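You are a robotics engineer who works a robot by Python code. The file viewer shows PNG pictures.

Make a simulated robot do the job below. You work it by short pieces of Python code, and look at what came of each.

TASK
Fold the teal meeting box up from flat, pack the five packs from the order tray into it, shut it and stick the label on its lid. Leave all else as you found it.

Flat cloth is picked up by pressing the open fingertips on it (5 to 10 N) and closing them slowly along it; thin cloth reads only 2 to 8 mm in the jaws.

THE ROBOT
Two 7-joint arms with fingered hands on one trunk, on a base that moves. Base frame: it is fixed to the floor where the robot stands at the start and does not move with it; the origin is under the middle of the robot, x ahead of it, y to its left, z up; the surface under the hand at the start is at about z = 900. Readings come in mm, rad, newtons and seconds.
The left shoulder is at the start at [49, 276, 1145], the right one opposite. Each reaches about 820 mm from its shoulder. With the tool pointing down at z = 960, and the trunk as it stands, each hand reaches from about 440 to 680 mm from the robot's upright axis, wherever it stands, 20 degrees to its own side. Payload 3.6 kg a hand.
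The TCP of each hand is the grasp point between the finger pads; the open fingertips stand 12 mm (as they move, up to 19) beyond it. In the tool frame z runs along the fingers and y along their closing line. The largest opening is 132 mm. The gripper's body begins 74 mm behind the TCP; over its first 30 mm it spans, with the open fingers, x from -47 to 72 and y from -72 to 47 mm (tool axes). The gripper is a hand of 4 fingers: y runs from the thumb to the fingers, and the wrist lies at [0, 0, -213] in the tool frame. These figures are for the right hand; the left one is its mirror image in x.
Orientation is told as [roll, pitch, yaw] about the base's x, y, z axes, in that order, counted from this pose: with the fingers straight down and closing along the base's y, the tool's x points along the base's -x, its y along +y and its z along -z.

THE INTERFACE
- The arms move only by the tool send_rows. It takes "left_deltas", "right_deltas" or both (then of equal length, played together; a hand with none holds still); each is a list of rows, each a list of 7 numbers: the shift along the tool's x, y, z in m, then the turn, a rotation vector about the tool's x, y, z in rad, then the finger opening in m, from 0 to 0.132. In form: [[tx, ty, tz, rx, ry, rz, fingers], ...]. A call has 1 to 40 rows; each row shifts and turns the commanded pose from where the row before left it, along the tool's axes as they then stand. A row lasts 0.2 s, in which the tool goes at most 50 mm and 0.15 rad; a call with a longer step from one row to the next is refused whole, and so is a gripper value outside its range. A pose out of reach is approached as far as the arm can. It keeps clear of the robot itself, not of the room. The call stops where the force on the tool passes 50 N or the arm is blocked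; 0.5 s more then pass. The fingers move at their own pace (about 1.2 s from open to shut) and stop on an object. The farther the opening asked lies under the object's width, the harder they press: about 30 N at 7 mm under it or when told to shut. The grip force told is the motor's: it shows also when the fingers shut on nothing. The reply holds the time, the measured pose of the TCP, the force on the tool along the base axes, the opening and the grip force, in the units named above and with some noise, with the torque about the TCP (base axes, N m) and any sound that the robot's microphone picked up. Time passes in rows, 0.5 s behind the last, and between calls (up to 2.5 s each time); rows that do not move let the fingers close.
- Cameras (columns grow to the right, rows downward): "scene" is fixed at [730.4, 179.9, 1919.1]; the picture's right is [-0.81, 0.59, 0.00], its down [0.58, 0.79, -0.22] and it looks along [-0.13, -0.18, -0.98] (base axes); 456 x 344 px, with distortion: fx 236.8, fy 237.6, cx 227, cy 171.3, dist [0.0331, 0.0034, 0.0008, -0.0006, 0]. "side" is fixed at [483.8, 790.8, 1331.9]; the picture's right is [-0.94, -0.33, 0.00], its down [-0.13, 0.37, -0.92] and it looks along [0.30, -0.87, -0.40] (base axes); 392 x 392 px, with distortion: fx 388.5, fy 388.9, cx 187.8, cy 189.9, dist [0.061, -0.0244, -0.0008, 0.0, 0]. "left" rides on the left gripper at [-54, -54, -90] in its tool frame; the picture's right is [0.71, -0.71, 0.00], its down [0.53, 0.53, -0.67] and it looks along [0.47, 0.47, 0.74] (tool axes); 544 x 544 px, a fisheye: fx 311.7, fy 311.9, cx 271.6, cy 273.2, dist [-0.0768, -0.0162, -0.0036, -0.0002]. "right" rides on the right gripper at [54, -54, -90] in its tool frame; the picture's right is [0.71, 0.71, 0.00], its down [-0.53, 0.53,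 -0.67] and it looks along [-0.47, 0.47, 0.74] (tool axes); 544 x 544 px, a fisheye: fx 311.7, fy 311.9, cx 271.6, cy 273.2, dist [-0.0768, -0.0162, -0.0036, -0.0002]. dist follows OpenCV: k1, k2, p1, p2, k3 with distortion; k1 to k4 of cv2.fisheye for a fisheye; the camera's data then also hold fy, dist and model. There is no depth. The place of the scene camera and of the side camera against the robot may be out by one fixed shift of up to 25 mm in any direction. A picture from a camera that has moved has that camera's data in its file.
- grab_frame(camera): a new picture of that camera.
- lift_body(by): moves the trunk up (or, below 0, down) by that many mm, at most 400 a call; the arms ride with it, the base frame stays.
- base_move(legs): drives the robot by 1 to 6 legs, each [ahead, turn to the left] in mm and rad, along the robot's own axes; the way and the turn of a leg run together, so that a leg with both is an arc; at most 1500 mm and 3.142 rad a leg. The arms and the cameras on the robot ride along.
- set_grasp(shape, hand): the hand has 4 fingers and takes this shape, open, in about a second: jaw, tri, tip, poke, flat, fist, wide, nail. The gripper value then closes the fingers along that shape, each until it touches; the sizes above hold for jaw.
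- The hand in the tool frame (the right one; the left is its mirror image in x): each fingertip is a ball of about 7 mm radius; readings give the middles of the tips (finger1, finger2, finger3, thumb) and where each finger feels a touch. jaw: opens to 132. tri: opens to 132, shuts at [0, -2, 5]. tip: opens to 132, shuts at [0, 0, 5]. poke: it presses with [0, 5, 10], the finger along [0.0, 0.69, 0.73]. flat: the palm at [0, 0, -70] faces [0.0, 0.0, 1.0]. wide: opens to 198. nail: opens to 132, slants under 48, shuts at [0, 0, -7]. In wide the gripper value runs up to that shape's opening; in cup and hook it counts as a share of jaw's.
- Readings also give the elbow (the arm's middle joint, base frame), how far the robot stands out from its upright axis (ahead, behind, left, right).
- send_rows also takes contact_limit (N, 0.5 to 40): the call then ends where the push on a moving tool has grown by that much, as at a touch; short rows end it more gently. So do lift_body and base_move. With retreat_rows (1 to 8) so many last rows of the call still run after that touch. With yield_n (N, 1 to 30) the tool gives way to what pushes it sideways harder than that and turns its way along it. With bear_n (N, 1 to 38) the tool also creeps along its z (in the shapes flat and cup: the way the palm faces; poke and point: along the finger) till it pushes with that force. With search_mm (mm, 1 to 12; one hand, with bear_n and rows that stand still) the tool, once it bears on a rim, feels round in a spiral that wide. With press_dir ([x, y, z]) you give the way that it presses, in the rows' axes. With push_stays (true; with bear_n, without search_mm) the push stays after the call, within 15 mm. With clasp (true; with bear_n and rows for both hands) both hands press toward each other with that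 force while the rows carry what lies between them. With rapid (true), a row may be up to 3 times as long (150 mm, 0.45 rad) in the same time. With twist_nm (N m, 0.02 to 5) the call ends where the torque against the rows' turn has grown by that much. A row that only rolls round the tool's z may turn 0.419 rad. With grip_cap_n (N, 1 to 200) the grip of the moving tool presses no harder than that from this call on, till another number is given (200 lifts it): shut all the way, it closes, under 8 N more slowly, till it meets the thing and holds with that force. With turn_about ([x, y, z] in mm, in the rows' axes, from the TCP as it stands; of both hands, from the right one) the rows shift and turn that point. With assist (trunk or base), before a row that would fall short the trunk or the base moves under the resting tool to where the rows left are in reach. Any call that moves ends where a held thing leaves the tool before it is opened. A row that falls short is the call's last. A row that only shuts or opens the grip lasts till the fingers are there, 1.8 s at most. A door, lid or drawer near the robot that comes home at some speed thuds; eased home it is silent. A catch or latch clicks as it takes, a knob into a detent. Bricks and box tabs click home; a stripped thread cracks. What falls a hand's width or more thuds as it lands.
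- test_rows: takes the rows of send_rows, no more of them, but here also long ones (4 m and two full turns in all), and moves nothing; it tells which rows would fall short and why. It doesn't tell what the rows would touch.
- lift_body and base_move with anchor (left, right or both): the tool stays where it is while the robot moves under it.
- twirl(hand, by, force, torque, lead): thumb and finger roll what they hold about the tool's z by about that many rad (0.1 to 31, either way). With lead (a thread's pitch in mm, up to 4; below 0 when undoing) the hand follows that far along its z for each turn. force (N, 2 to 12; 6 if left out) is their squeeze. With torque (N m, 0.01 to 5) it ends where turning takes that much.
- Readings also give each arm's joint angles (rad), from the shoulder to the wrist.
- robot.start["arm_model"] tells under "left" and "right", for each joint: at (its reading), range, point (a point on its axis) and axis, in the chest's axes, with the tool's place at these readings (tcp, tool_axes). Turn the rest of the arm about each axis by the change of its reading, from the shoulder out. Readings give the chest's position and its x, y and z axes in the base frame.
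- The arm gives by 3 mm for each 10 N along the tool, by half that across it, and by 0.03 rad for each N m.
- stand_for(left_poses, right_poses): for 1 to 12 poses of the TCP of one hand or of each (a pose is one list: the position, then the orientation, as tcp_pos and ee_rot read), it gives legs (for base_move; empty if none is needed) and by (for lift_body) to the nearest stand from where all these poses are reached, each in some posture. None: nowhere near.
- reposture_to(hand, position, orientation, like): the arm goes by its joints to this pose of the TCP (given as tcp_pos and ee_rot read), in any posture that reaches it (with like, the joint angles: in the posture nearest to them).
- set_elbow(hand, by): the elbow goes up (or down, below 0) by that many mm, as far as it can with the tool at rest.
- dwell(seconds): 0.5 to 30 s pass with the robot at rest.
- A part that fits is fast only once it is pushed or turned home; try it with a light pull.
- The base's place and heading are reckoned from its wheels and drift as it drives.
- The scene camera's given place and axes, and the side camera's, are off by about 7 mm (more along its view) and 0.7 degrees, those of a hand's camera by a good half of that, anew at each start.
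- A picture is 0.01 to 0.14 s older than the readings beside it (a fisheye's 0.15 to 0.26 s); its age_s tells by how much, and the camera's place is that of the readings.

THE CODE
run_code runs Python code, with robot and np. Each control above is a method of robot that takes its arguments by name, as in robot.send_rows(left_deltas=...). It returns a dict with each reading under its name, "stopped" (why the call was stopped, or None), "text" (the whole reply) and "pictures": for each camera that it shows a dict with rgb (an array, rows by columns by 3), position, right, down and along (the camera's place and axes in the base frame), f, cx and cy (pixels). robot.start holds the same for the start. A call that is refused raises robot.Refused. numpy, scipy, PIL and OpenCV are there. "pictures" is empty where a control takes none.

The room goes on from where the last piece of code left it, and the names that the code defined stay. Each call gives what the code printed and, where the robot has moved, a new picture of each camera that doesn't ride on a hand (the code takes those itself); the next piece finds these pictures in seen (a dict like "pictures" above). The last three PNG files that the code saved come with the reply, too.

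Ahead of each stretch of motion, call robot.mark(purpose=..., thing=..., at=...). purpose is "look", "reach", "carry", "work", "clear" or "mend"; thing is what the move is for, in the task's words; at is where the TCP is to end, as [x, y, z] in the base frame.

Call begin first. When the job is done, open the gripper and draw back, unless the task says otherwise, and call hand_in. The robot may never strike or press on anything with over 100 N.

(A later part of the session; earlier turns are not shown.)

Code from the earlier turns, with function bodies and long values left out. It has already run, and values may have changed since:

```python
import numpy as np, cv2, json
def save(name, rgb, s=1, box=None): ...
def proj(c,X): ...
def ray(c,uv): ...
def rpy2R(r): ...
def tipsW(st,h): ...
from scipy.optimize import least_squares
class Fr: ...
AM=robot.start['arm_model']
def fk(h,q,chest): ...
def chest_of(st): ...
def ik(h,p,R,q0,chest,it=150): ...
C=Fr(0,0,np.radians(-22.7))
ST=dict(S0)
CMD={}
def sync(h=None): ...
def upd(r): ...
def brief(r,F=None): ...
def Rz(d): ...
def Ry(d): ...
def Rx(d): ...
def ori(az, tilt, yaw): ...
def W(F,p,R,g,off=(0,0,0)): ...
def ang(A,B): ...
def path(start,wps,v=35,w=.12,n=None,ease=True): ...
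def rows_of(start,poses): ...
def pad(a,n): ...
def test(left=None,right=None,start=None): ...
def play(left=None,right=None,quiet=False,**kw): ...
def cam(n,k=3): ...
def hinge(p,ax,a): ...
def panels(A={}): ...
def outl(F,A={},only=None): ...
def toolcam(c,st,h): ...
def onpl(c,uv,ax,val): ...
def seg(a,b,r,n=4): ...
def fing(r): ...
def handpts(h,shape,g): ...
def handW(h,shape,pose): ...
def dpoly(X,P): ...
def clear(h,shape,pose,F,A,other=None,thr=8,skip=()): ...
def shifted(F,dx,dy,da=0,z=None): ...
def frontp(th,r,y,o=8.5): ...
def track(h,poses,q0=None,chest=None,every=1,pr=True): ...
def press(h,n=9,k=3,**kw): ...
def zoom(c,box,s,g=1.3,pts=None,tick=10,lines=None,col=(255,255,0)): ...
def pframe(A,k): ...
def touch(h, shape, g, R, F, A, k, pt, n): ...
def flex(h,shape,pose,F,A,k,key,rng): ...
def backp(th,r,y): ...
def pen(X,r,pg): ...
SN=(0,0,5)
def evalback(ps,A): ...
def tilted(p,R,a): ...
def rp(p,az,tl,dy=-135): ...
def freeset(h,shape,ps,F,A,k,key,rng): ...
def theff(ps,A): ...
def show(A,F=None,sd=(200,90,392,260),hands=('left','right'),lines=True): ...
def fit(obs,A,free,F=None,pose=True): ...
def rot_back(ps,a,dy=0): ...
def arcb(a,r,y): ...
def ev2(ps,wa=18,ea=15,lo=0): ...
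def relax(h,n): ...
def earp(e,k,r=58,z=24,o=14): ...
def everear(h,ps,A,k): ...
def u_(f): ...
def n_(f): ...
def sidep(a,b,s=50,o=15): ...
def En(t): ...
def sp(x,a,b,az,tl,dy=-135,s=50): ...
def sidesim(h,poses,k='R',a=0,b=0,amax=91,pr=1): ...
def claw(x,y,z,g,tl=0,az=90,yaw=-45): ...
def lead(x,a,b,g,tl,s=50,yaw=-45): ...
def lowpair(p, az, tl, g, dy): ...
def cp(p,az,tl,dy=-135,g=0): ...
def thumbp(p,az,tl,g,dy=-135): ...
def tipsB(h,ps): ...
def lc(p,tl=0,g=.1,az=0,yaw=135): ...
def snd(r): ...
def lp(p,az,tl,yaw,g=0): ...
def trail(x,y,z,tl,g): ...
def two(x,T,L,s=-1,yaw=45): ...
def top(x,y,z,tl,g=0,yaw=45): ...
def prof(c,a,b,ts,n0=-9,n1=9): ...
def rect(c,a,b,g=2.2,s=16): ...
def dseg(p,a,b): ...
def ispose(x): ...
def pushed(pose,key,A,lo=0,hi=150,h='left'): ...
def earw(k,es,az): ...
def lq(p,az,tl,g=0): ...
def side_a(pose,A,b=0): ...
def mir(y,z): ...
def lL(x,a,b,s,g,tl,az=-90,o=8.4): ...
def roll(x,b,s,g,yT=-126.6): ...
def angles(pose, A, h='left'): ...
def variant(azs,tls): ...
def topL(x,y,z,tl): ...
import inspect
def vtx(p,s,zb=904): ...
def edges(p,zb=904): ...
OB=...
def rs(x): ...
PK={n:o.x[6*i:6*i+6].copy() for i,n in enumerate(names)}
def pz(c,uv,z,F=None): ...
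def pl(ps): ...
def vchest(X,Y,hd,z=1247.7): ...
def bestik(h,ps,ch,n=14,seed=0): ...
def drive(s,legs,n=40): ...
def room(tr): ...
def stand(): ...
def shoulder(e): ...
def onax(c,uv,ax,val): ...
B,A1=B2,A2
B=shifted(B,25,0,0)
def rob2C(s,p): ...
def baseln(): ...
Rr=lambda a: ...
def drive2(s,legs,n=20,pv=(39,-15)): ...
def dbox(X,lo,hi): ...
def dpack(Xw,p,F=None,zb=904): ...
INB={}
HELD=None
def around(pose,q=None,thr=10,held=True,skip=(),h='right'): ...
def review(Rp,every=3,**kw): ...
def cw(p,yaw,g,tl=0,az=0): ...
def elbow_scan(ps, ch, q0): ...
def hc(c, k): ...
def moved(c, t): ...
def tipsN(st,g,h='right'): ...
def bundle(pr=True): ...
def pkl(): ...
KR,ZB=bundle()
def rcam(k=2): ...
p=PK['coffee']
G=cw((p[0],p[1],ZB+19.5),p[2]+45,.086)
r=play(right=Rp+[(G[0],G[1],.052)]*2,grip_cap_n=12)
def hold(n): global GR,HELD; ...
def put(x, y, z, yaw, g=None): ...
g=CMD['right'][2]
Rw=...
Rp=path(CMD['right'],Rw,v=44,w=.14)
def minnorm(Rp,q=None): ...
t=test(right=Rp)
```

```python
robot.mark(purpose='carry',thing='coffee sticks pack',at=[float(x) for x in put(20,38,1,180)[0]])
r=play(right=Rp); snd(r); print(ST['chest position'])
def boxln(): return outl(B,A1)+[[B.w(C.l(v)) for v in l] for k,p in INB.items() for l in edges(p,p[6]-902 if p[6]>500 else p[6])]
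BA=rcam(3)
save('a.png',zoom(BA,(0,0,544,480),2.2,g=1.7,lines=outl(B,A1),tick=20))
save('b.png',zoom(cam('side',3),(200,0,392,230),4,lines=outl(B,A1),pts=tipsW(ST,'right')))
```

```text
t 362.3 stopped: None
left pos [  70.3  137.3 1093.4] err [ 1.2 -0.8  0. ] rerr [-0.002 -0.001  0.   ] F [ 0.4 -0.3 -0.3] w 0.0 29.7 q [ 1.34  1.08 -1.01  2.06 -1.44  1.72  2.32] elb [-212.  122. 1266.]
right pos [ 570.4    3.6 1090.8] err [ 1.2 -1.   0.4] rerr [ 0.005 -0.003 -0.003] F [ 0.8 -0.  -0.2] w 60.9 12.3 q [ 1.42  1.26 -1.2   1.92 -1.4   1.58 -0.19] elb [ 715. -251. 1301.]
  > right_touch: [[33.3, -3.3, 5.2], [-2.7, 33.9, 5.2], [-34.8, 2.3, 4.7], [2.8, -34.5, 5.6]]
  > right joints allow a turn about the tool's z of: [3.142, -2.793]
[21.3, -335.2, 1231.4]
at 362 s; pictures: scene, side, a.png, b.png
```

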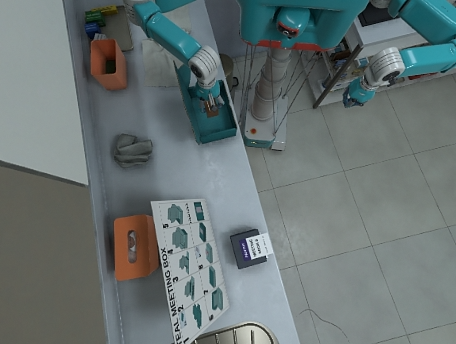

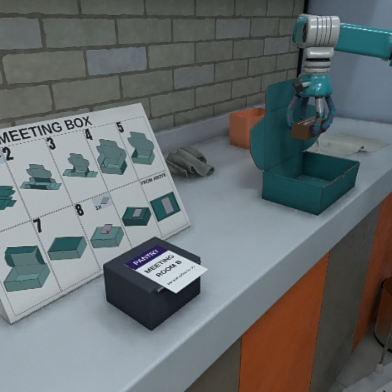

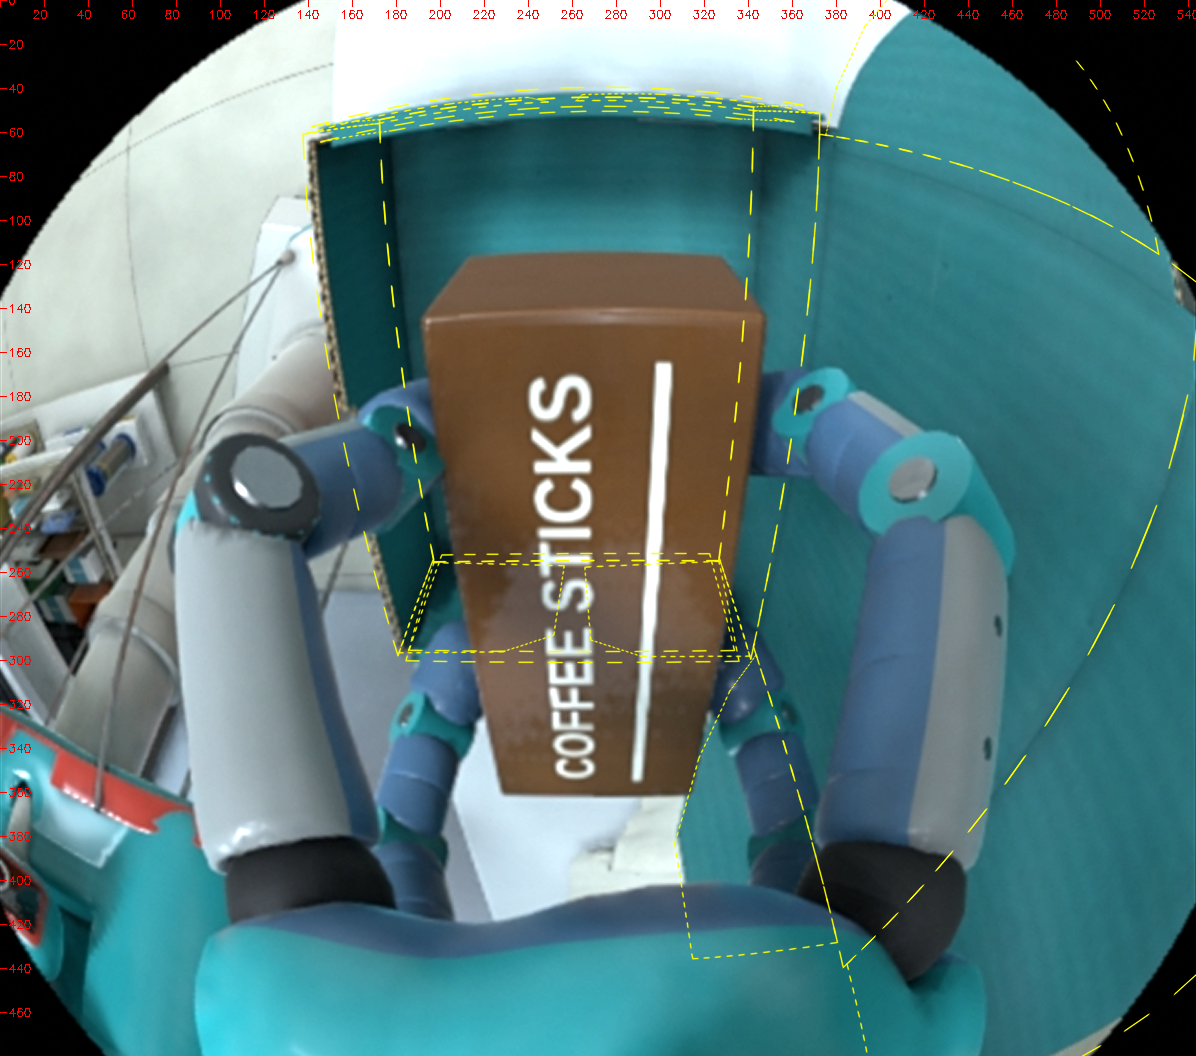

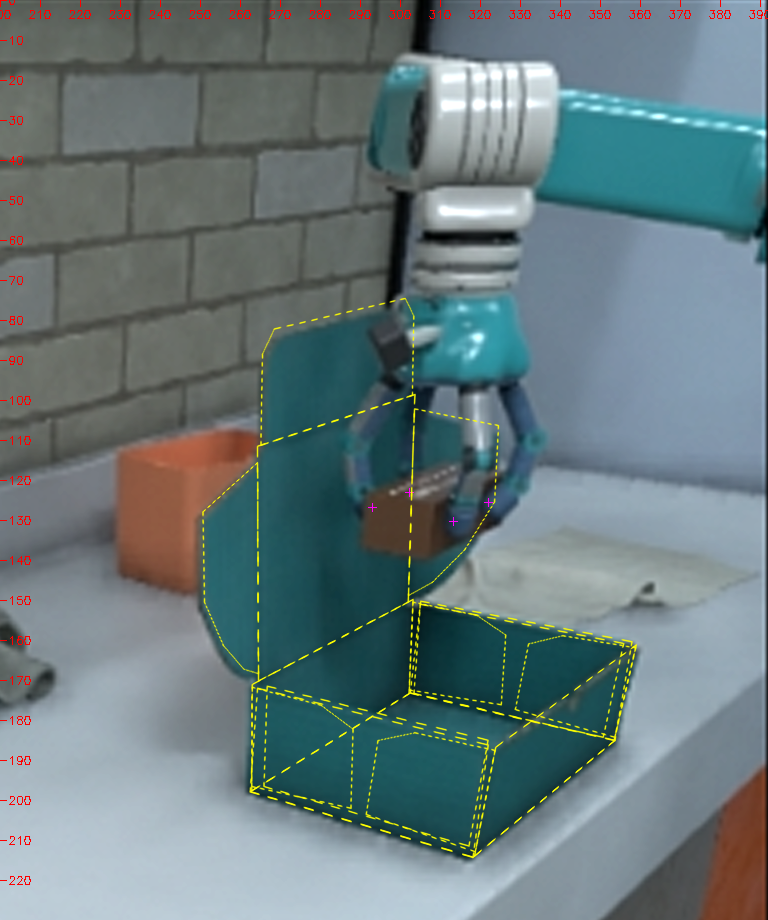

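```python
Bcam=B; B=shifted(B,2.5,-2,0)
robot.mark(purpose='carry',thing='coffee sticks pack',at=[float(x) for x in put(20,38,1,180)[0]])
r=upd(robot.set_elbow(hand='right',by=190)); brief(r)
Rp=path(CMD['right'],[put(19,38,80,180),put(21,40,1.5,180)],v=30)
review(Rp,2)
for i,(q,e,pts) in enumerate(minnorm(Rp)): print(i,q.round(1),C.l(pts[3]).round(),around(Rp[i],q,thr=20))
```

```text
t 364.6 stopped: None
left pos [  70.6  137.2 1093.5] err [ 1.6 -0.9  0.1] rerr [-0.001  0.     0.001] F [-0.6 -0.  -0.1] w 0.0 30.6 q [ 1.34  1.08 -1.02  2.06 -1.44  1.72  2.32] elb [-211.  123. 1268.]
right pos [ 570.8    3.8 1090.9] err [ 1.5 -0.9  0.5] rerr [ 0.005 -0.003 -0.004] F [ 0.7 -0.3 -0.6] w 60.7 11.8 q [ 2.35  1.05 -2.5   1.9  -0.86  0.91 -0.5 ] elb [ 620. -232. 1466.]
  > right_touch: [[34.4, -2.6, 4.5], [-3.2, 33.9, 4.9], [-34.0, 2.5, 4.4], [1.7, -33.2, 5.0]]
  > right hand out of reach, approached as far as the arm can: row 1
0 [ 571.    6. 1077.] [ 2.3  1.1 -2.4  1.9 -0.9  0.9 -0.5] m 0.12 j3 e0 sw 399 elb [ 629. -225. 1453.] 
2 [ 578.   10. 1021.] [ 2.1  1.1 -2.4  1.9 -1.1  0.9 -0.4] m 0.20 j3 e0 sw 403 elb [ 646. -205. 1414.] 
4 [580.  12. 965.] [ 1.9  1.  -2.3  1.8 -1.2  0.8 -0.3] m 0.27 j3 e0 sw 412 elb [ 657. -186. 1373.] 
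5 [581.  13. 937.] [ 1.8  1.  -2.3  1.8 -1.3  0.8 -0.3] m 0.30 j3 e0 sw 418 elb [ 660. -178. 1352.] {'floor': (10, 'pack'), 'tuck': (2, 'arm')}
6 [581.  13. 927.] [ 1.8  1.  -2.2  1.8 -1.3  0.8 -0.3] m 0.34 j3 e0 sw 420 elb [ 664. -178. 1340.] {'floor': (0, 'pack'), 'tuck': (-1, 'arm'), 'top': (1, 'pack')}
0 [ 2.3  1.  -2.5  1.9 -0.9  0.9 -0.5] [ 620. -222. 1460.] {}
1 [ 2.2  1.  -2.5  1.9 -0.9  0.8 -0.5] [ 622. -208. 1448.] {}
2 [ 2.2  1.  -2.5  1.9 -0.9  0.7 -0.5] [ 622. -193. 1434.] {}
3 [ 2.1  0.9 -2.5  1.8 -0.9  0.7 -0.5] [ 622. -179. 1419.] {'inL': (18, 'pack')}
4 [ 2.   0.9 -2.5  1.8 -1.   0.6 -0.5] [ 621. -164. 1403.] {'lid': (17, 'f0'), 'tuck': (19, 'arm'), 'inL': (17, 'pack')}
5 [ 2.   0.9 -2.5  1.8 -1.   0.6 -0.4] [ 620. -151. 1385.] {'floor': (10, 'pack'), 'back': (15, 'f0'), 'lid': (16, 'f1'), 'tuck': (15, 'arm'), 'inL': (17, 'pack'), 'top': (10, 'pack')}
6 [ 2.   0.8 -2.5  1.8 -1.   0.6 -0.4] [ 619. -146. 1378.] {'floor': (0, 'pack'), 'back': (14, 'f0'), 'lid': (17, 'arm'), 'tuck': (13, 'arm'), 'inL': (17, 'pack'), 'top': (1, 'pack')}
at 365 s; pictures: scene, side
```

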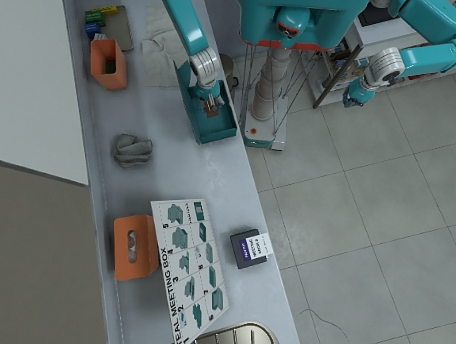

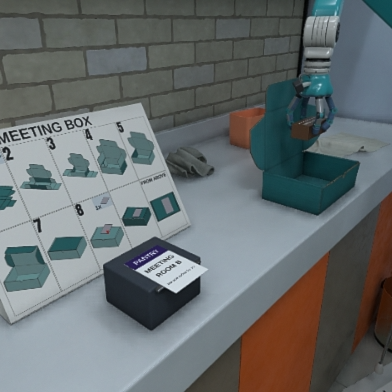

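```python
Rp=path(CMD['right'],[put(19,37,80,180),put(22,38,2,180)],v=28)
r=play(right=Rp); snd(r); print(around(CMD['right'],np.array(ST['right_joint angles']),thr=20))
save('a.png',zoom(rcam(2),(0,0,544,480),2,g=1.7,lines=outl(B,A1),tick=20))
save('b.png',zoom(cam('side',3),(200,0,392,230),4,lines=outl(B,A1),pts=tipsW(ST,'right')))
```

```text
t 366.7 stopped: None
left pos [  70.4  137.3 1093.6] err [ 1.3 -0.8  0.2] rerr [-0.001 -0.002  0.001] F [ 0.1 -0.1 -0.4] w 0.0 29.9 q [ 1.32  1.08 -1.02  2.06 -1.45  1.71  2.32] elb [-213.  121. 1270.]
right pos [582.7  10.6 927.8] err [ 1.1 -0.4  0.4] rerr [ 0.005 -0.003 -0.004] F [ 0.1 -0.7 -0.1] w 60.7 11.8 q [ 1.72  1.04 -2.17  1.8  -1.37  0.81 -0.24] elb [ 677. -183. 1337.]
  > right_touch: [[34.3, -2.9, 5.7], [-3.0, 34.1, 5.6], [-34.0, 1.9, 4.6], [2.3, -34.9, 5.4]]
  > right joints allow a turn about the tool's z of: [3.316, -2.793]
{'floor': (1, 'pack'), 'back': (13, 'f0'), 'lid': (17, 'arm'), 'tuck': (-5, 'arm'), 'inL': (19, 'pack'), 'top': (1, 'pack')}
at 367 s; pictures: scene, side, a.png, b.png
```

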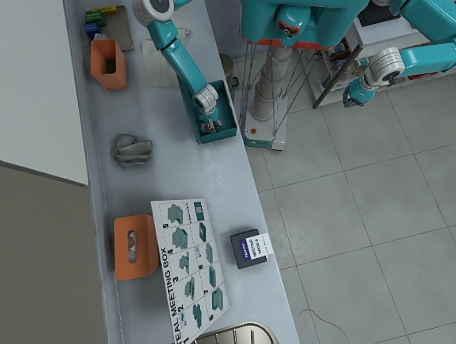

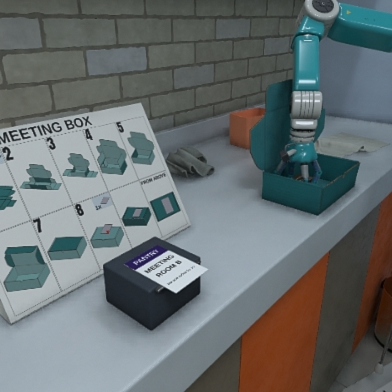

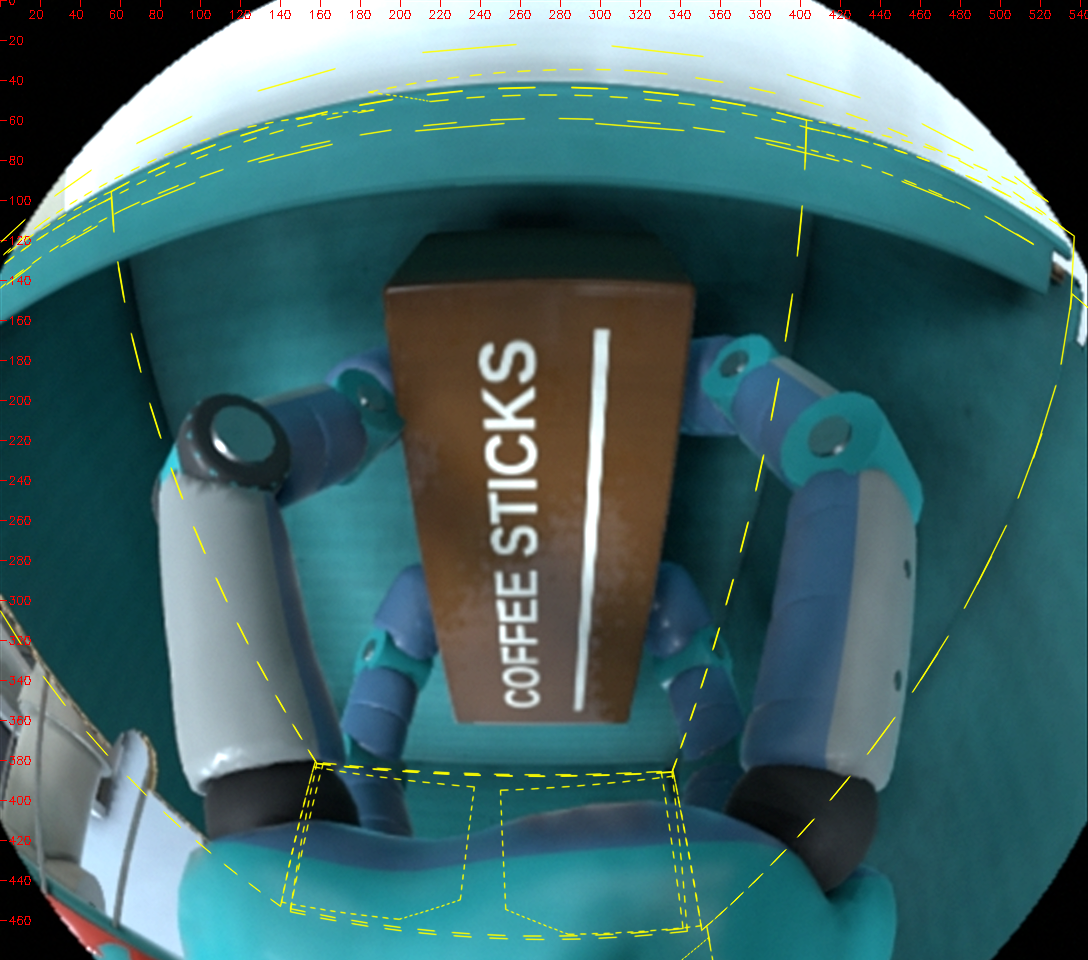

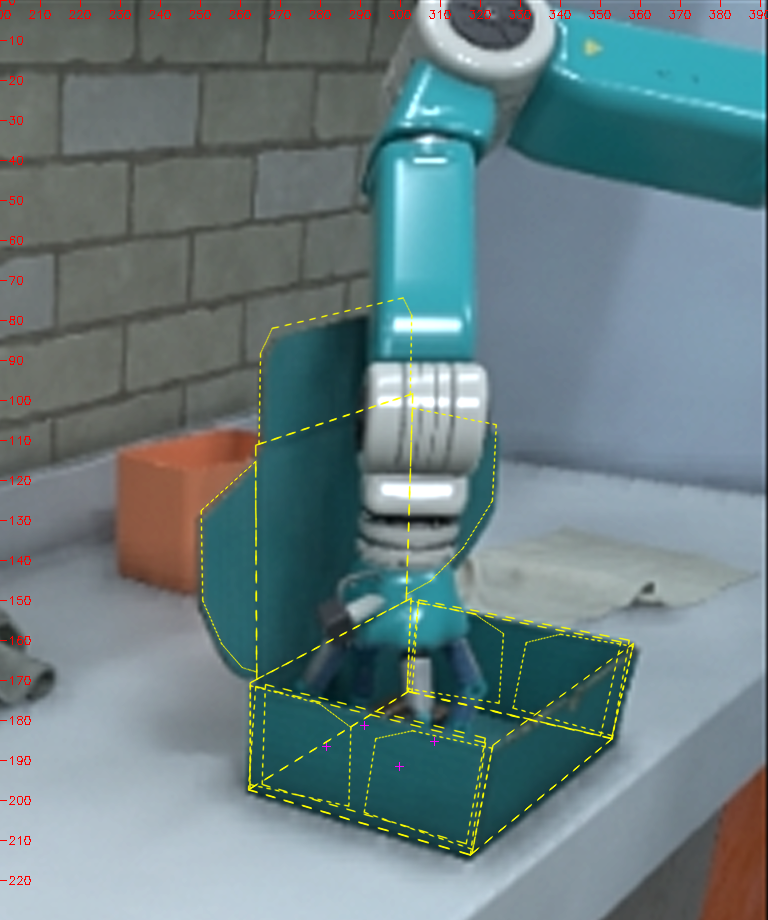

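```python
B=shifted(B,2,0,0)
def release(n,zb=903.5):
    global HELD
    P_,R_=np.array(ST['right_tcp_pos']),rpy2R(ST['right_ee_rot']); c_=B.l(P_+R_@GR[0]); M=B.R.T@R_@GR[1]
    INB[n]=np.r_[c_[0],c_[1],np.degrees(np.arctan2(M[1,0],M[0,0])),GR[2],zb-902]; HELD=None; print(n,INB[n].round(1),'bottom',c_[2].round(1))
src=inspect.getsource(around).replace('[55]*6+[65]*4+[55]*4','[45]*2+[42]*4+[60]*4+[55]*4').replace('np.linspace(pts[5],pts[3],8)','np.linspace(pts[5],pts[3],8)'); exec(src)
def review(Rp,every=3,q=None,**kw):
    q=np.array(ST['right_joint angles'] if q is None else q); ch=chest_of(ST); rg=np.array(AM['right']['range'])
    for i,ps in enumerate(Rp):
        q,e,er,pts=ik('right',ps[0],ps[1],q,ch,it=24); m=np.minimum(q-rg[:,0],rg[:,1]-q); a=around(ps,q,**kw)
        if a or i%every==0 or e>2 or i==len(Rp)-1: print(i,C.l(ps[0]).round(),q.round(1),'m %.2f j%d'%(m.min(),m.argmin()+1),'e%.0f'%e,'sw %.0f'%np.linalg.norm(pts[5]-pts[1]),'elb',C.l(pts[3]).round(),a or '')
    return q
release('coffee')
def bw(p,yaw,g,tl=0,az=0): return W(B,p,ori(az,tl,yaw),g,SN)
p0,R0,g0=CMD['right']; y=INB['coffee'][1]
Ra=[(p0-[0,0,1],R0,.078)]*2
Rb=path(Ra[-1],[bw((19,y,44),225,.078,3),bw((2,y,52),225,.05,7),bw((-21,y,44),225,.022,9),bw((-22,y,19),225,.02,10)],v=16)
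Rc=path(Rb[-1],[bw((14.5,y,17),225,.02,19)],v=10)
q=review(Ra+Rb+Rc,3,thr=8)
for yy,xx in((-46,-12),(0,-12),(46,-12),(55,-14)):
    ps=bw((xx,yy,22),225,.06); qq=ik('right',ps[0],ps[1],q,chest_of(ST),it=200)[0]; print(yy,qq.round(1),C.l(fk('right',qq,chest_of(ST))[2][3]).round(),around(ps,qq,thr=15))
```

```text
coffee [ 21.1  37.7 179.8  43.  105.8  33.1   1.5] bottom 2.4
0 [582.  11. 926.] [ 1.7  1.  -2.1  1.8 -1.4  0.8 -0.2] m 0.45 j3 e0 sw 420 elb [ 677. -186. 1328.] {'tuck': (5, 'arm'), 'in_coffee': (2, 'f0')}
1 [582.  11. 926.] [ 1.6  1.1 -2.1  1.8 -1.4  0.9 -0.2] m 0.50 j3 e0 sw 420 elb [ 681. -190. 1322.] {'tuck': (2, 'arm'), 'in_coffee': (2, 'f0')}
2 [582.  10. 933.] [ 1.6  1.1 -2.   1.8 -1.4  0.9 -0.2] m 0.54 j3 e0 sw 416 elb [ 684. -195. 1321.] {'tuck': (4, 'arm'), 'in_coffee': (3, 'f0')}
3 [581.  10. 947.] [ 1.6  1.1 -2.   1.8 -1.5  1.  -0.2] m 0.58 j3 e0 sw 409 elb [ 686. -200. 1325.] {'in_coffee': (4, 'tip0')}
6 [546.   9. 955.] [ 1.6  1.  -1.9  1.9 -1.6  1.1  0.1] m 0.57 j4 e0 sw 388 elb [ 673. -178. 1322.] 
7 [540.   8. 945.] [ 1.6  1.  -1.9  1.9 -1.7  1.1  0.1] m 0.57 j4 e0 sw 388 elb [ 670. -171. 1312.] {'in_coffee': (3, 'tip1')}
8 [539.   8. 931.] [ 1.6  1.  -1.9  1.9 -1.7  1.1  0.1] m 0.59 j4 e0 sw 392 elb [ 669. -167. 1300.] {'in_coffee': (3, 'tip1')}
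9 [539.   8. 926.] [ 1.5  1.  -1.9  1.9 -1.7  1.1  0.1] m 0.60 j4 e0 sw 393 elb [ 670. -167. 1294.] {'in_coffee': (3, 'tip1')}
10 [544.   9. 926.] [ 1.5  1.  -1.9  1.9 -1.7  1.2  0.1] m 0.60 j4 e0 sw 393 elb [ 671. -168. 1291.] {'in_coffee': (-2, 'tip1')}
11 [553.   9. 925.] [ 1.5  1.  -1.9  1.9 -1.8  1.2  0.2] m 0.60 j4 e0 sw 394 elb [ 671. -168. 1289.] {'floor': (7, 'tip2'), 'top': (7, 'tip2'), 'in_coffee': (-11, 'tip1')}
12 [562.   9. 924.] [ 1.5  1.  -1.9  1.9 -1.8  1.2  0.2] m 0.61 j4 e0 sw 395 elb [ 671. -168. 1288.] {'floor': (6, 'tip2'), 'top': (6, 'tip2'), 'in_coffee': (-21, 'tip0')}
13 [572.   9. 924.] [ 1.5  1.  -1.9  1.9 -1.8  1.2  0.2] m 0.61 j4 e0 sw 396 elb [ 671. -168. 1286.] {'floor': (5, 'tip2'), 'top': (5, 'tip2'), 'in_coffee': (-21, 'tip0')}
14 [575.   9. 924.] [ 1.5  1.  -1.9  1.9 -1.9  1.3  0.2] m 0.61 j4 e0 sw 397 elb [ 672. -168. 1284.] {'floor': (5, 'tip2'), 'top': (5, 'tip2'), 'in_coffee': (-21, 'tip0')}
-46 [ 1.1  1.3 -1.4  2.2 -1.8  1.2  0. ] [ 728. -280. 1246.] {'floor': (14, 'tip0'), 'tuck': (7, 'arm'), 'top': (14, 'tip0'), 'in_coffee': (-2, 'f0')}
0 [ 1.2  1.2 -1.5  2.  -1.7  1.2 -0. ] [ 715. -242. 1249.] {'floor': (14, 'tip0'), 'tuck': (-6, 'arm'), 'top': (14, 'tip0'), 'in_coffee': (-20, 'tip0')}
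46 [ 1.3  1.1 -1.6  1.8 -1.7  1.2 -0.1] [ 698. -207. 1250.] {'floor': (14, 'tip0'), 'tuck': (-12, 'arm'), 'top': (14, 'tip0'), 'in_coffee': (-20, 'tip0')}
55 [ 1.3  1.  -1.6  1.8 -1.6  1.2 -0.1] [ 694. -199. 1250.] {'floor': (14, 'tip0'), 'tuck': (-9, 'arm'), 'inL': (9, 'f0'), 'top': (14, 'tip0'), 'in_coffee': (-20, 'tip1')}
at 367 s; pictures: none, as the robot has not moved
```

```python
Ra=[(p0-[0,0,1],R0,.08)]*1
Rb=path(Ra[-1],[bw((19,y,44),225,.08,4),bw((2,y,53),225,.05,8),bw((-22,y,46),225,.022,9),bw((-23,y,19),225,.02,10)],v=15)
Rc=path(Rb[-1],[bw((14.5,y,17),225,.02,19)],v=10)
robot.mark(purpose='work',thing='coffee sticks pack (slide it to the back wall of the box)',at=[float(x) for x in Rc[-1][0]])
r=play(right=[(p0-[0,0,1.],R0,g0)]+Ra+Rb+Rc); snd(r); print(B.l(tipsW(ST,'right')).round(1))
INB['coffee'][0]=53.5
def boxln(): return outl(B,A1,only=('floor','front','back','outL','outR','lid'))+[[B.w(C.l(v)) for v in l] for k,p in INB.items() for l in edges(p,p[6])]
save('a.png',zoom(rcam(2),(0,0,544,480),2,g=1.9,lines=boxln(),tick=20))
save('b.png',zoom(cam('side',3),(200,0,392,230),4,lines=outl(Bcam,A1)))
```

```text
t 371.0 stopped: None
left pos [  70.1  137.4 1093.2] err [ 1.  -0.7 -0.2] rerr [-0.001 -0.002  0.001] F [-0.9  0.6  0.6] w 0.0 30.4 q [ 1.32  1.08 -1.03  2.07 -1.46  1.7   2.32] elb [-213.  121. 1270.]
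right pos [575.3  10.4 924.5] err [0.5 1.1 0.8] rerr [ 0.002  0.002 -0.008] F [-0.7 -0.3  0.2] w 19.7 0.1 q [ 1.78  0.85 -2.23  1.89 -1.72  0.97  0.24] elb [ 631. -140. 1344.]
  > right_touch: [-, [5.6, 36.2, -5.4], -, -]
  > right joints allow a turn about the tool's z of: [2.793, -3.142]
[[26.4 50.4 21.2]
 [25.7 28.4 20.7]
 [ 4.3 27.2 14.2]
 [ 3.8 50.7 13.9]]
at 371 s; pictures: scene, side, a.png, b.png
```

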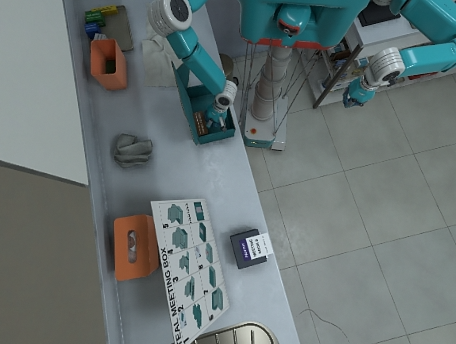

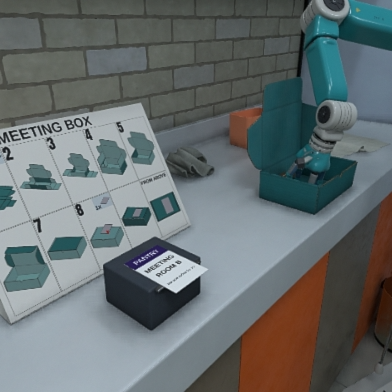

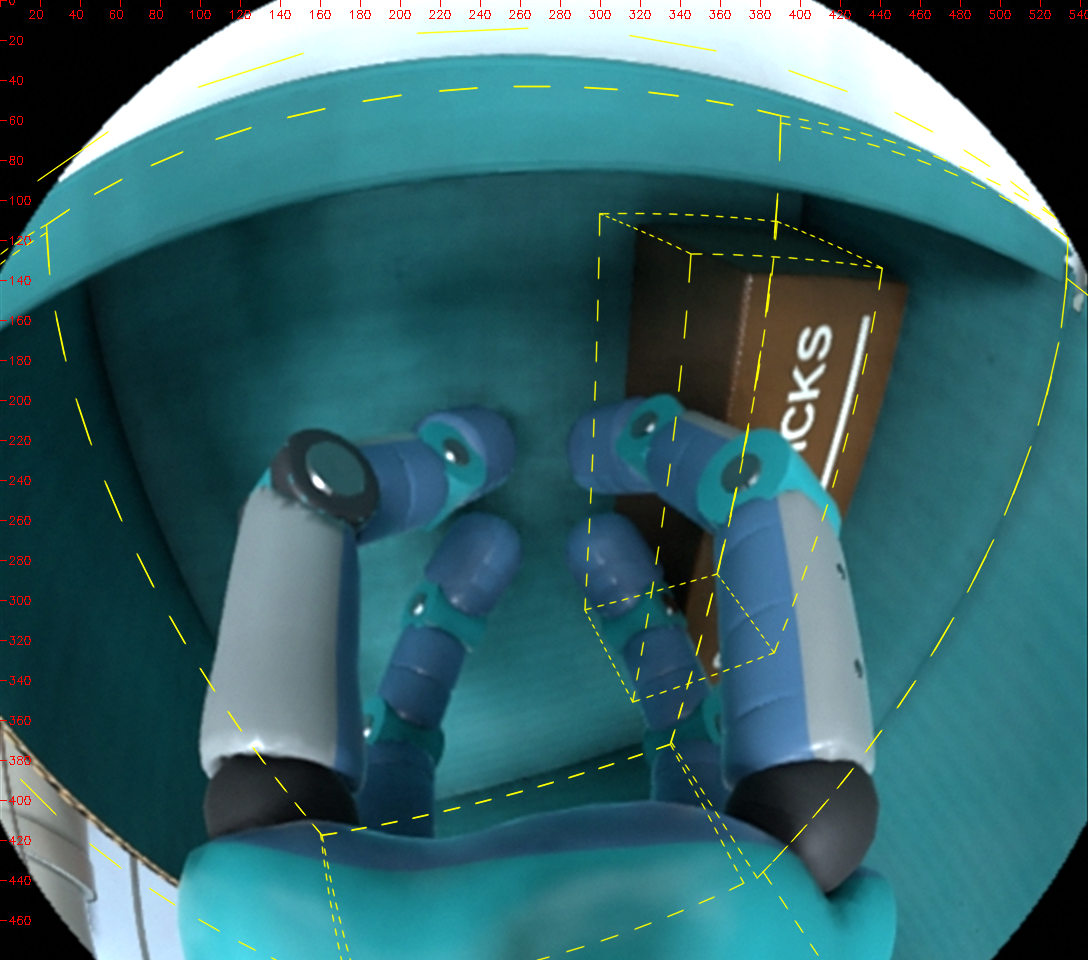

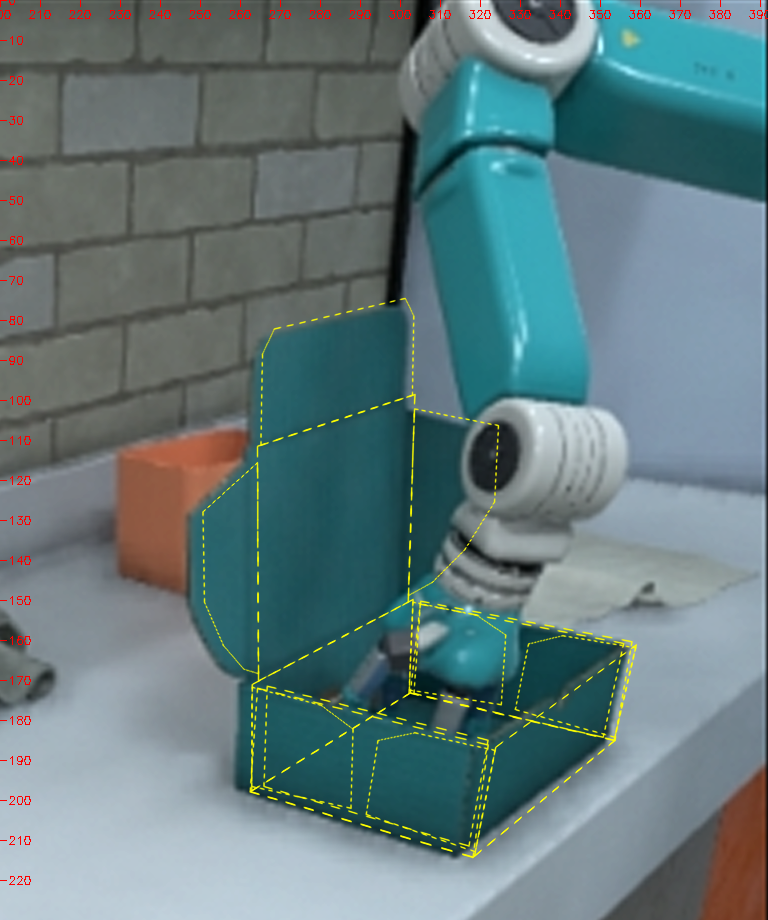

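```python
BB=rcam(2)
EG={'ff':([-74.5,-100,1.5],[-74.5,100,1.5]),'fb':([74.5,-100,1.5],[74.5,100,1.5]),'fr':([-70,-109.5,1.5],[70,-109.5,1.5]),'fl':([-70,109.5,1.5],[70,109.5,1.5]),
    'tli':([-70,110,74.5],[70,110,74.5]),'tlo':([-70,119.5,74.5],[70,119.5,74.5]),'tri':([-70,-110,74.5],[70,-110,74.5]),'tro':([-70,-119.5,74.5],[70,-119.5,74.5]),'tf':([-78,-110,72],[-78,110,72])}
def fitE(c,obs,s=2,F=None):
    F=F or B
    def rs(p):
        F2=shifted(F,*p); e=[]
        for k,u,v in obs:
            a,b=F2.w(EG[k][0]),F2.w(EG[k][1]); rv=ray(c,[u/s,v/s])[0]; n=np.cross(b-a,rv); n/=np.linalg.norm(n); e.append(n@(a-c['position']))
        return np.r_[e,p*.03]
    o=least_squares(rs,np.zeros(3),loss='soft_l1'); print('shift',o.x.round(1),'res',o.fun[:-3].round(1)); return shifted(F,*o.x)
B=fitE(BB,[('ff',88,300),('ff',118,445),('ff',200,610),('fb',801,205),('fr',480,790),('fr',620,750),('tli',500,172),('tli',250,205),('tli',800,198),('tlo',520,55),('tlo',250,85),('tlo',800,95)])
print(C.l(B.o),np.degrees(B.a-C.a))
Bcam=shifted(Bcam,6.5,0,-1.1)
p=PK['sugar']
def azs(p): v=np.array(p[:2])-[419,-370]; return np.degrees(np.arctan2(v[1],v[0]))
for n,yw in(('sugar',69.3),('creamer',0),('tea',45),('yellow',135)):
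    p=PK[n]
    for tl in(0,4,8,12):
        ps=cw((p[0],p[1],ZB+p[5]-12),yw,.06,tl,azs(p)); print(n,tl,round(np.linalg.norm(ps[0]-213*ps[1][:,2]-fk('right',ST['right_joint angles'],chest_of(ST))[2][1])),ik('right',ps[0],ps[1],[1,1.9,-2,.8,-.8,1,.5],chest_of(ST))[0].round(2),end=' | ')
    print()
```

```text
shift [ 7.8 -2.9  0.1] res [ 0.4 -1.6  0.6 -0.  -3.6 -3.3 -0.4 -1.2  0.5  1.   0.2  0.9]
[570.812 -31.389 902.   ] 1.4642481208501097
sugar 0 597 [ 0.05  1.69 -1.26  0.64 -0.4   1.09  0.26] | sugar 4 583 [ 0.02  1.78 -1.29  0.83 -0.36  0.92  0.29] | sugar 8 568 [ 0.01  1.84 -1.32  0.97 -0.35  0.77  0.31] | sugar 12 554 [ 0.02  1.89 -1.35  1.08 -0.36  0.63  0.34] | 
creamer 0 637 [ 0.23  1.53 -2.32  0.3   0.57  1.29  1.13] | creamer 4 622 [-0.03  1.59 -1.34  0.38 -0.21  1.14  1.3 ] | creamer 8 607 [-0.07  1.64 -1.31  0.49 -0.21  1.02  1.31] | creamer 12 593 [-0.09  1.74 -1.37  0.72 -0.14  0.82  1.31] | 
tea 0 641 [-0.15  1.43 -2.33  0.06  0.91  1.42  0.32] | tea 4 626 [-0.11  1.59 -1.69  0.37  0.25  1.15  0.32] | tea 8 612 [-0.24  1.61 -1.34  0.43  0.01  1.05  0.37] | tea 12 597 [-0.24  1.73 -1.43  0.69  0.12  0.84  0.33] | 
yellow 0 628 [-0.35  1.43 -1.39  0.15  0.16  1.31 -1.3 ] | yellow 4 613 [-0.4   1.58 -1.39  0.47  0.24  1.07 -1.35] | yellow 8 599 [-0.38  1.69 -1.48  0.72  0.35  0.88 -1.42] | yellow 12 585 [-0.35  1.76 -1.53  0.87  0.41  0.73 -1.48] |
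at 371 s; pictures: none, as the robot has not moved
```

```python
def out_of_box(yaw0,yaw1,g0,g1,first):
    f=lambda t:yaw0+(yaw1-yaw0)*t; gg=lambda t:g0+(g1-g0)*t
    return first+[cw((556,-85,1135),f(.2),gg(.2)),cw((628,-195,1150),f(.38),gg(.4)),cw((755,-245,1125),f(.56),gg(.6)),cw((845,-350,1095),f(.74),gg(.8))]
p=PK['sugar']; yw=p[2]+90
Rw=out_of_box(226,yw,.02,.074,[bw((4,y,30),225,.02,14),bw((-8,15,110),220,.025,5)])+[cw((935,-485,1062),yw+10,.074,2,-14),cw((p[0]-2,p[1],982),yw,.074,3,-14)]
Rp=path(CMD['right'],Rw,v=45,w=.14); review(Rp,4); test(right=Rp)
```

```text
0 [573.   7. 933.] [ 1.8  0.9 -2.2  1.9 -1.7  1.   0.2] m 0.40 j3 e0 sw 397 elb [ 647. -154. 1342.] {'in_coffee': (9, 'tip1')}
4 [ 553.  -47. 1091.] [ 1.9  1.4 -1.9  2.1 -1.3  1.2  0.2] m 0.37 j4 e0 sw 338 elb [ 696. -279. 1393.] 
8 [ 590. -144. 1151.] [ 1.9  1.8 -1.7  2.3 -1.2  1.5  0.5] m 0.18 j4 e0 sw 289 elb [ 710. -407. 1375.] 
12 [ 708. -225. 1142.] [ 1.7  2.2 -1.6  2.2 -1.3  1.6  0.5] m 0.33 j4 e0 sw 328 elb [ 679. -513. 1350.] 
16 [ 820. -317. 1109.] [ 1.3  2.3 -1.6  1.9 -1.2  1.4  0.5] m 0.27 j2 e0 sw 404 elb [ 649. -546. 1368.] 
20 [ 909. -452. 1081.] [ 1.1  2.3 -1.8  1.4 -1.   1.2  0.5] m 0.26 j2 e0 sw 491 elb [ 644. -542. 1382.] 
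24 [ 983. -509.  987.] [ 0.9  1.9 -2.2  0.9 -0.3  1.   0.2] m 0.38 j3 e0 sw 569 elb [ 713. -463. 1320.] 
TEST 25 every row is in reach
right fingertips at the last pose, as now bent (base frame): [[700.0, -861.0, 980.0], [699.0, -839.0, 979.0], [722.0, -838.0, 980.0], [723.0, -861.0, 981.0]]
at 371 s; pictures: scene, side
```

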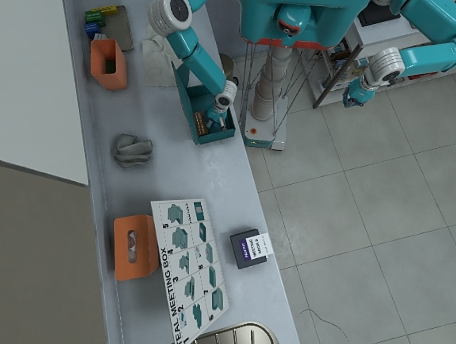

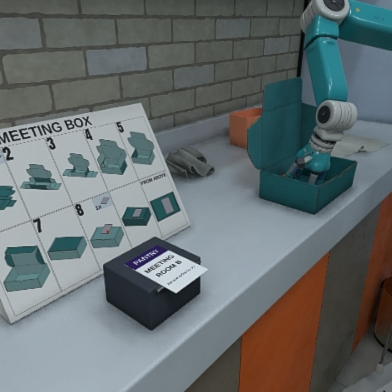

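```python
robot.mark(purpose='reach',thing='sugar cubes pack',at=[float(x) for x in Rw[-1][0]])
r=play(right=Rp); snd(r); print(ST['chest position'])
TB=cam('right',3); TBst=dict(ST)
save('a.png',zoom(hc(TB,KR),(0,0,544,440),2.4,g=1.5,lines=pkl(),pts=tipsN(ST,73.5),tick=20))
```

```text
t 376.8 stopped: None
left pos [  70.1  137.2 1093.2] err [ 1.  -0.9 -0.2] rerr [-0.001 -0.002  0.001] F [ 0.3 -0.3 -0.4] w 0.0 29.7 q [ 1.34  1.09 -1.03  2.06 -1.44  1.7   2.32] elb [-213.  121. 1270.]
right pos [ 983.2 -508.9  985.6] err [-0.3 -0.1 -1.4] rerr [ 0.009 -0.002 -0.001] F [-0.4  0.4 -0.1] w 73.6 0.0 q [ 2.58  2.38 -2.58  0.73 -1.69  1.43  0.49] elb [ 687. -516. 1225.]
  > right joints allow a turn about the tool's z of: [2.443, -3.491]
[22.0, -334.9, 1235.4]
at 377 s; pictures: scene, side, a.png
```

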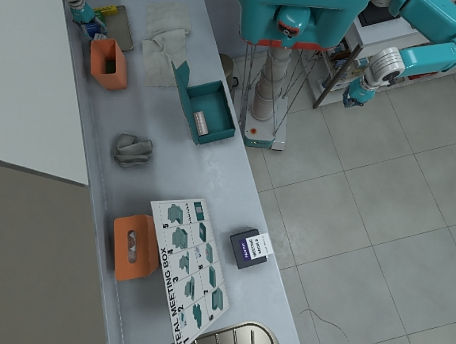

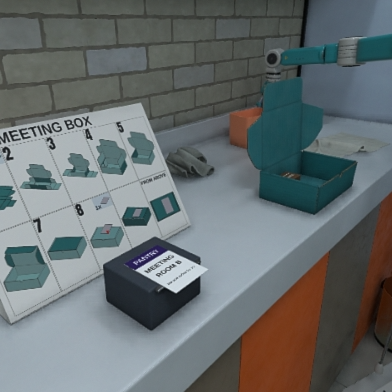

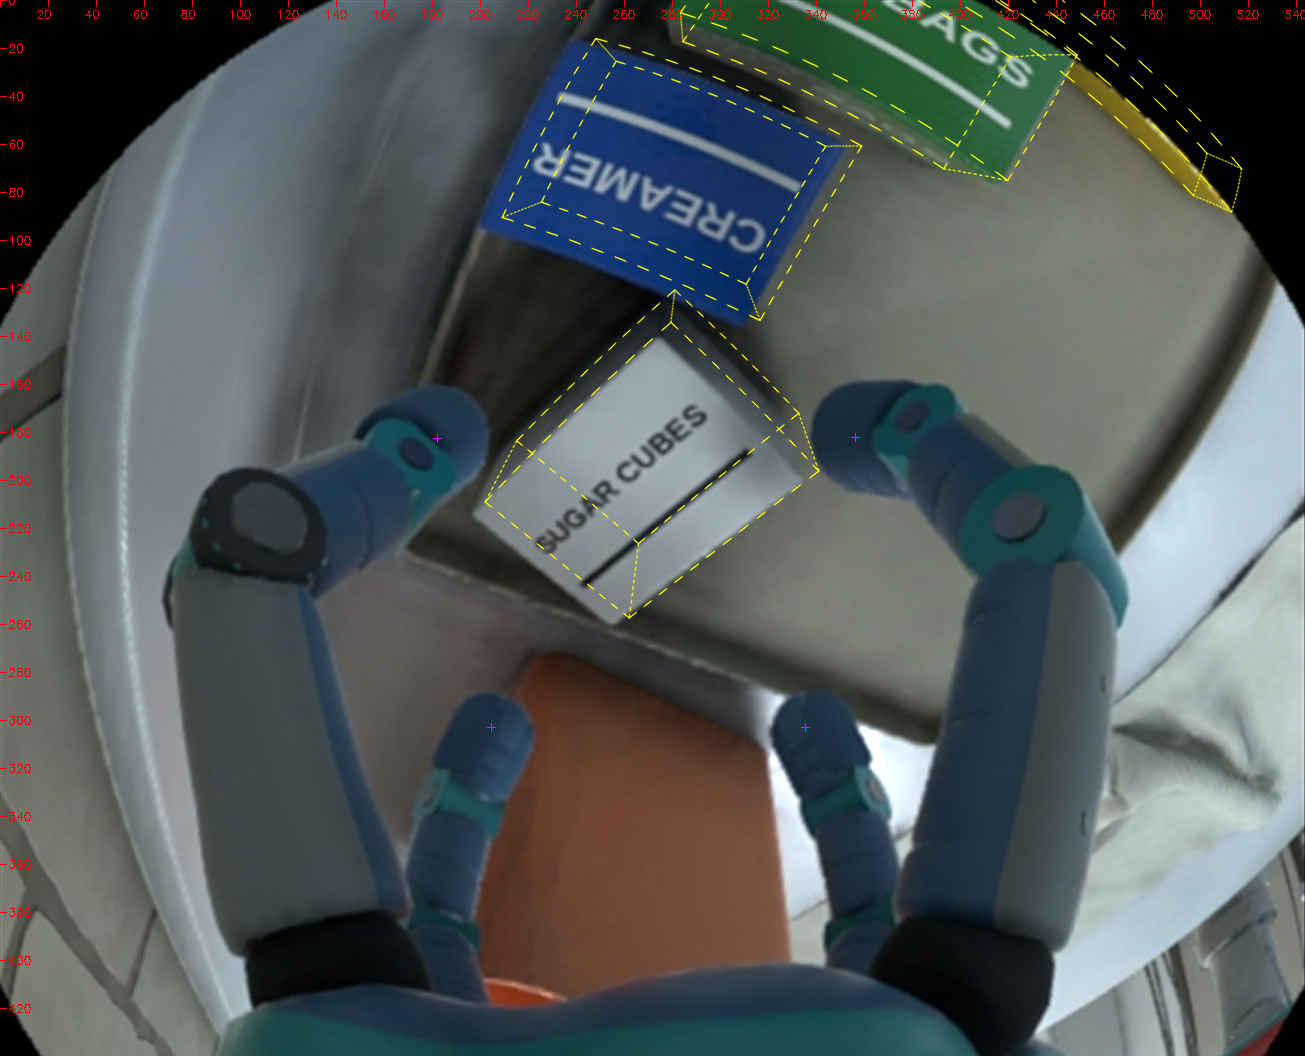

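```python
def refit(c,n,obs,s=2.4,free=(0,1,2)):
    p0=PK[n].copy()
    def un(x): p=p0.copy(); p[list(free)]+=x; return p
    def rs(x): return np.r_[np.concatenate([proj(c,vtx(un(x),(sx,sy,t),ZB))-[u/s,v/s] for sx,sy,t,u,v in obs]),x*.05]
    o=least_squares(rs,np.zeros(len(free)),loss='soft_l1'); PK[n]=un(o.x); print(n,o.x.round(1),PK[n].round(1),o.fun[:2*len(obs)].round(1))
cB=hc(cam('right',3),KR)
refit(cB,'sugar',[(1,1,1,473,513),(1,-1,1,658,337),(-1,-1,1,803,480),(-1,1,1,615,628)])
refit(cB,'creamer',[(1,1,1,479,227),(1,-1,1,570,40),(-1,-1,1,845,146),(-1,1,1,743,326)])
refit(cB,'tea',[(1,1,1,668,12),(-1,1,1,1000,184),(-1,-1,1,1073,58)],free=(0,1))
save('a.png',zoom(cB,(0,0,544,440),2.4,g=1.5,lines=pkl(),pts=tipsN(ST,73.5),tick=20))
p=PK['sugar']; G=cw((p[0],p[1],ZB+24),p[2]+90,.072,3,-14)
Rp=path(CMD['right'],[cw((p[0]-.5,p[1],955),p[2]+90,.073,3,-14),G],v=22)
print(around(G,thr=12)); test(right=Rp)
```

```text
sugar [ 1.4  4.  -0.4] [ 987.2 -504.9  -21.2   44.4   57.5   34.1] [ 0.2 -0.2 -0.6 -0.4  0.1  1.4  0.3 -0.3]
creamer [2.9 2.7 0.8] [1011.  -571.2    0.5   52.4   42.5   38.2] [ 1.8 -0.1  0.8  2.2 -1.9 -0.  -0.6 -0.9]
tea [1.  1.8] [ 989.8 -628.9   -0.1   67.9   48.    39.8] [ 1.1  2.1 -0.1 -0.2 -0.6 -1.2]
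{'rimL': (11, 'tip2'), 'creamer': (7, 'tip0'), 'sugar': (7, 'f2')}
TEST 4 every row is in reach
right fingertips at the last pose, as now bent (base frame): [[686.0, -878.0, 927.0], [685.0, -817.0, 925.0], [745.0, -816.0, 928.0], [747.0, -878.0, 930.0]]
at 377 s; pictures: scene, side, a.png
```

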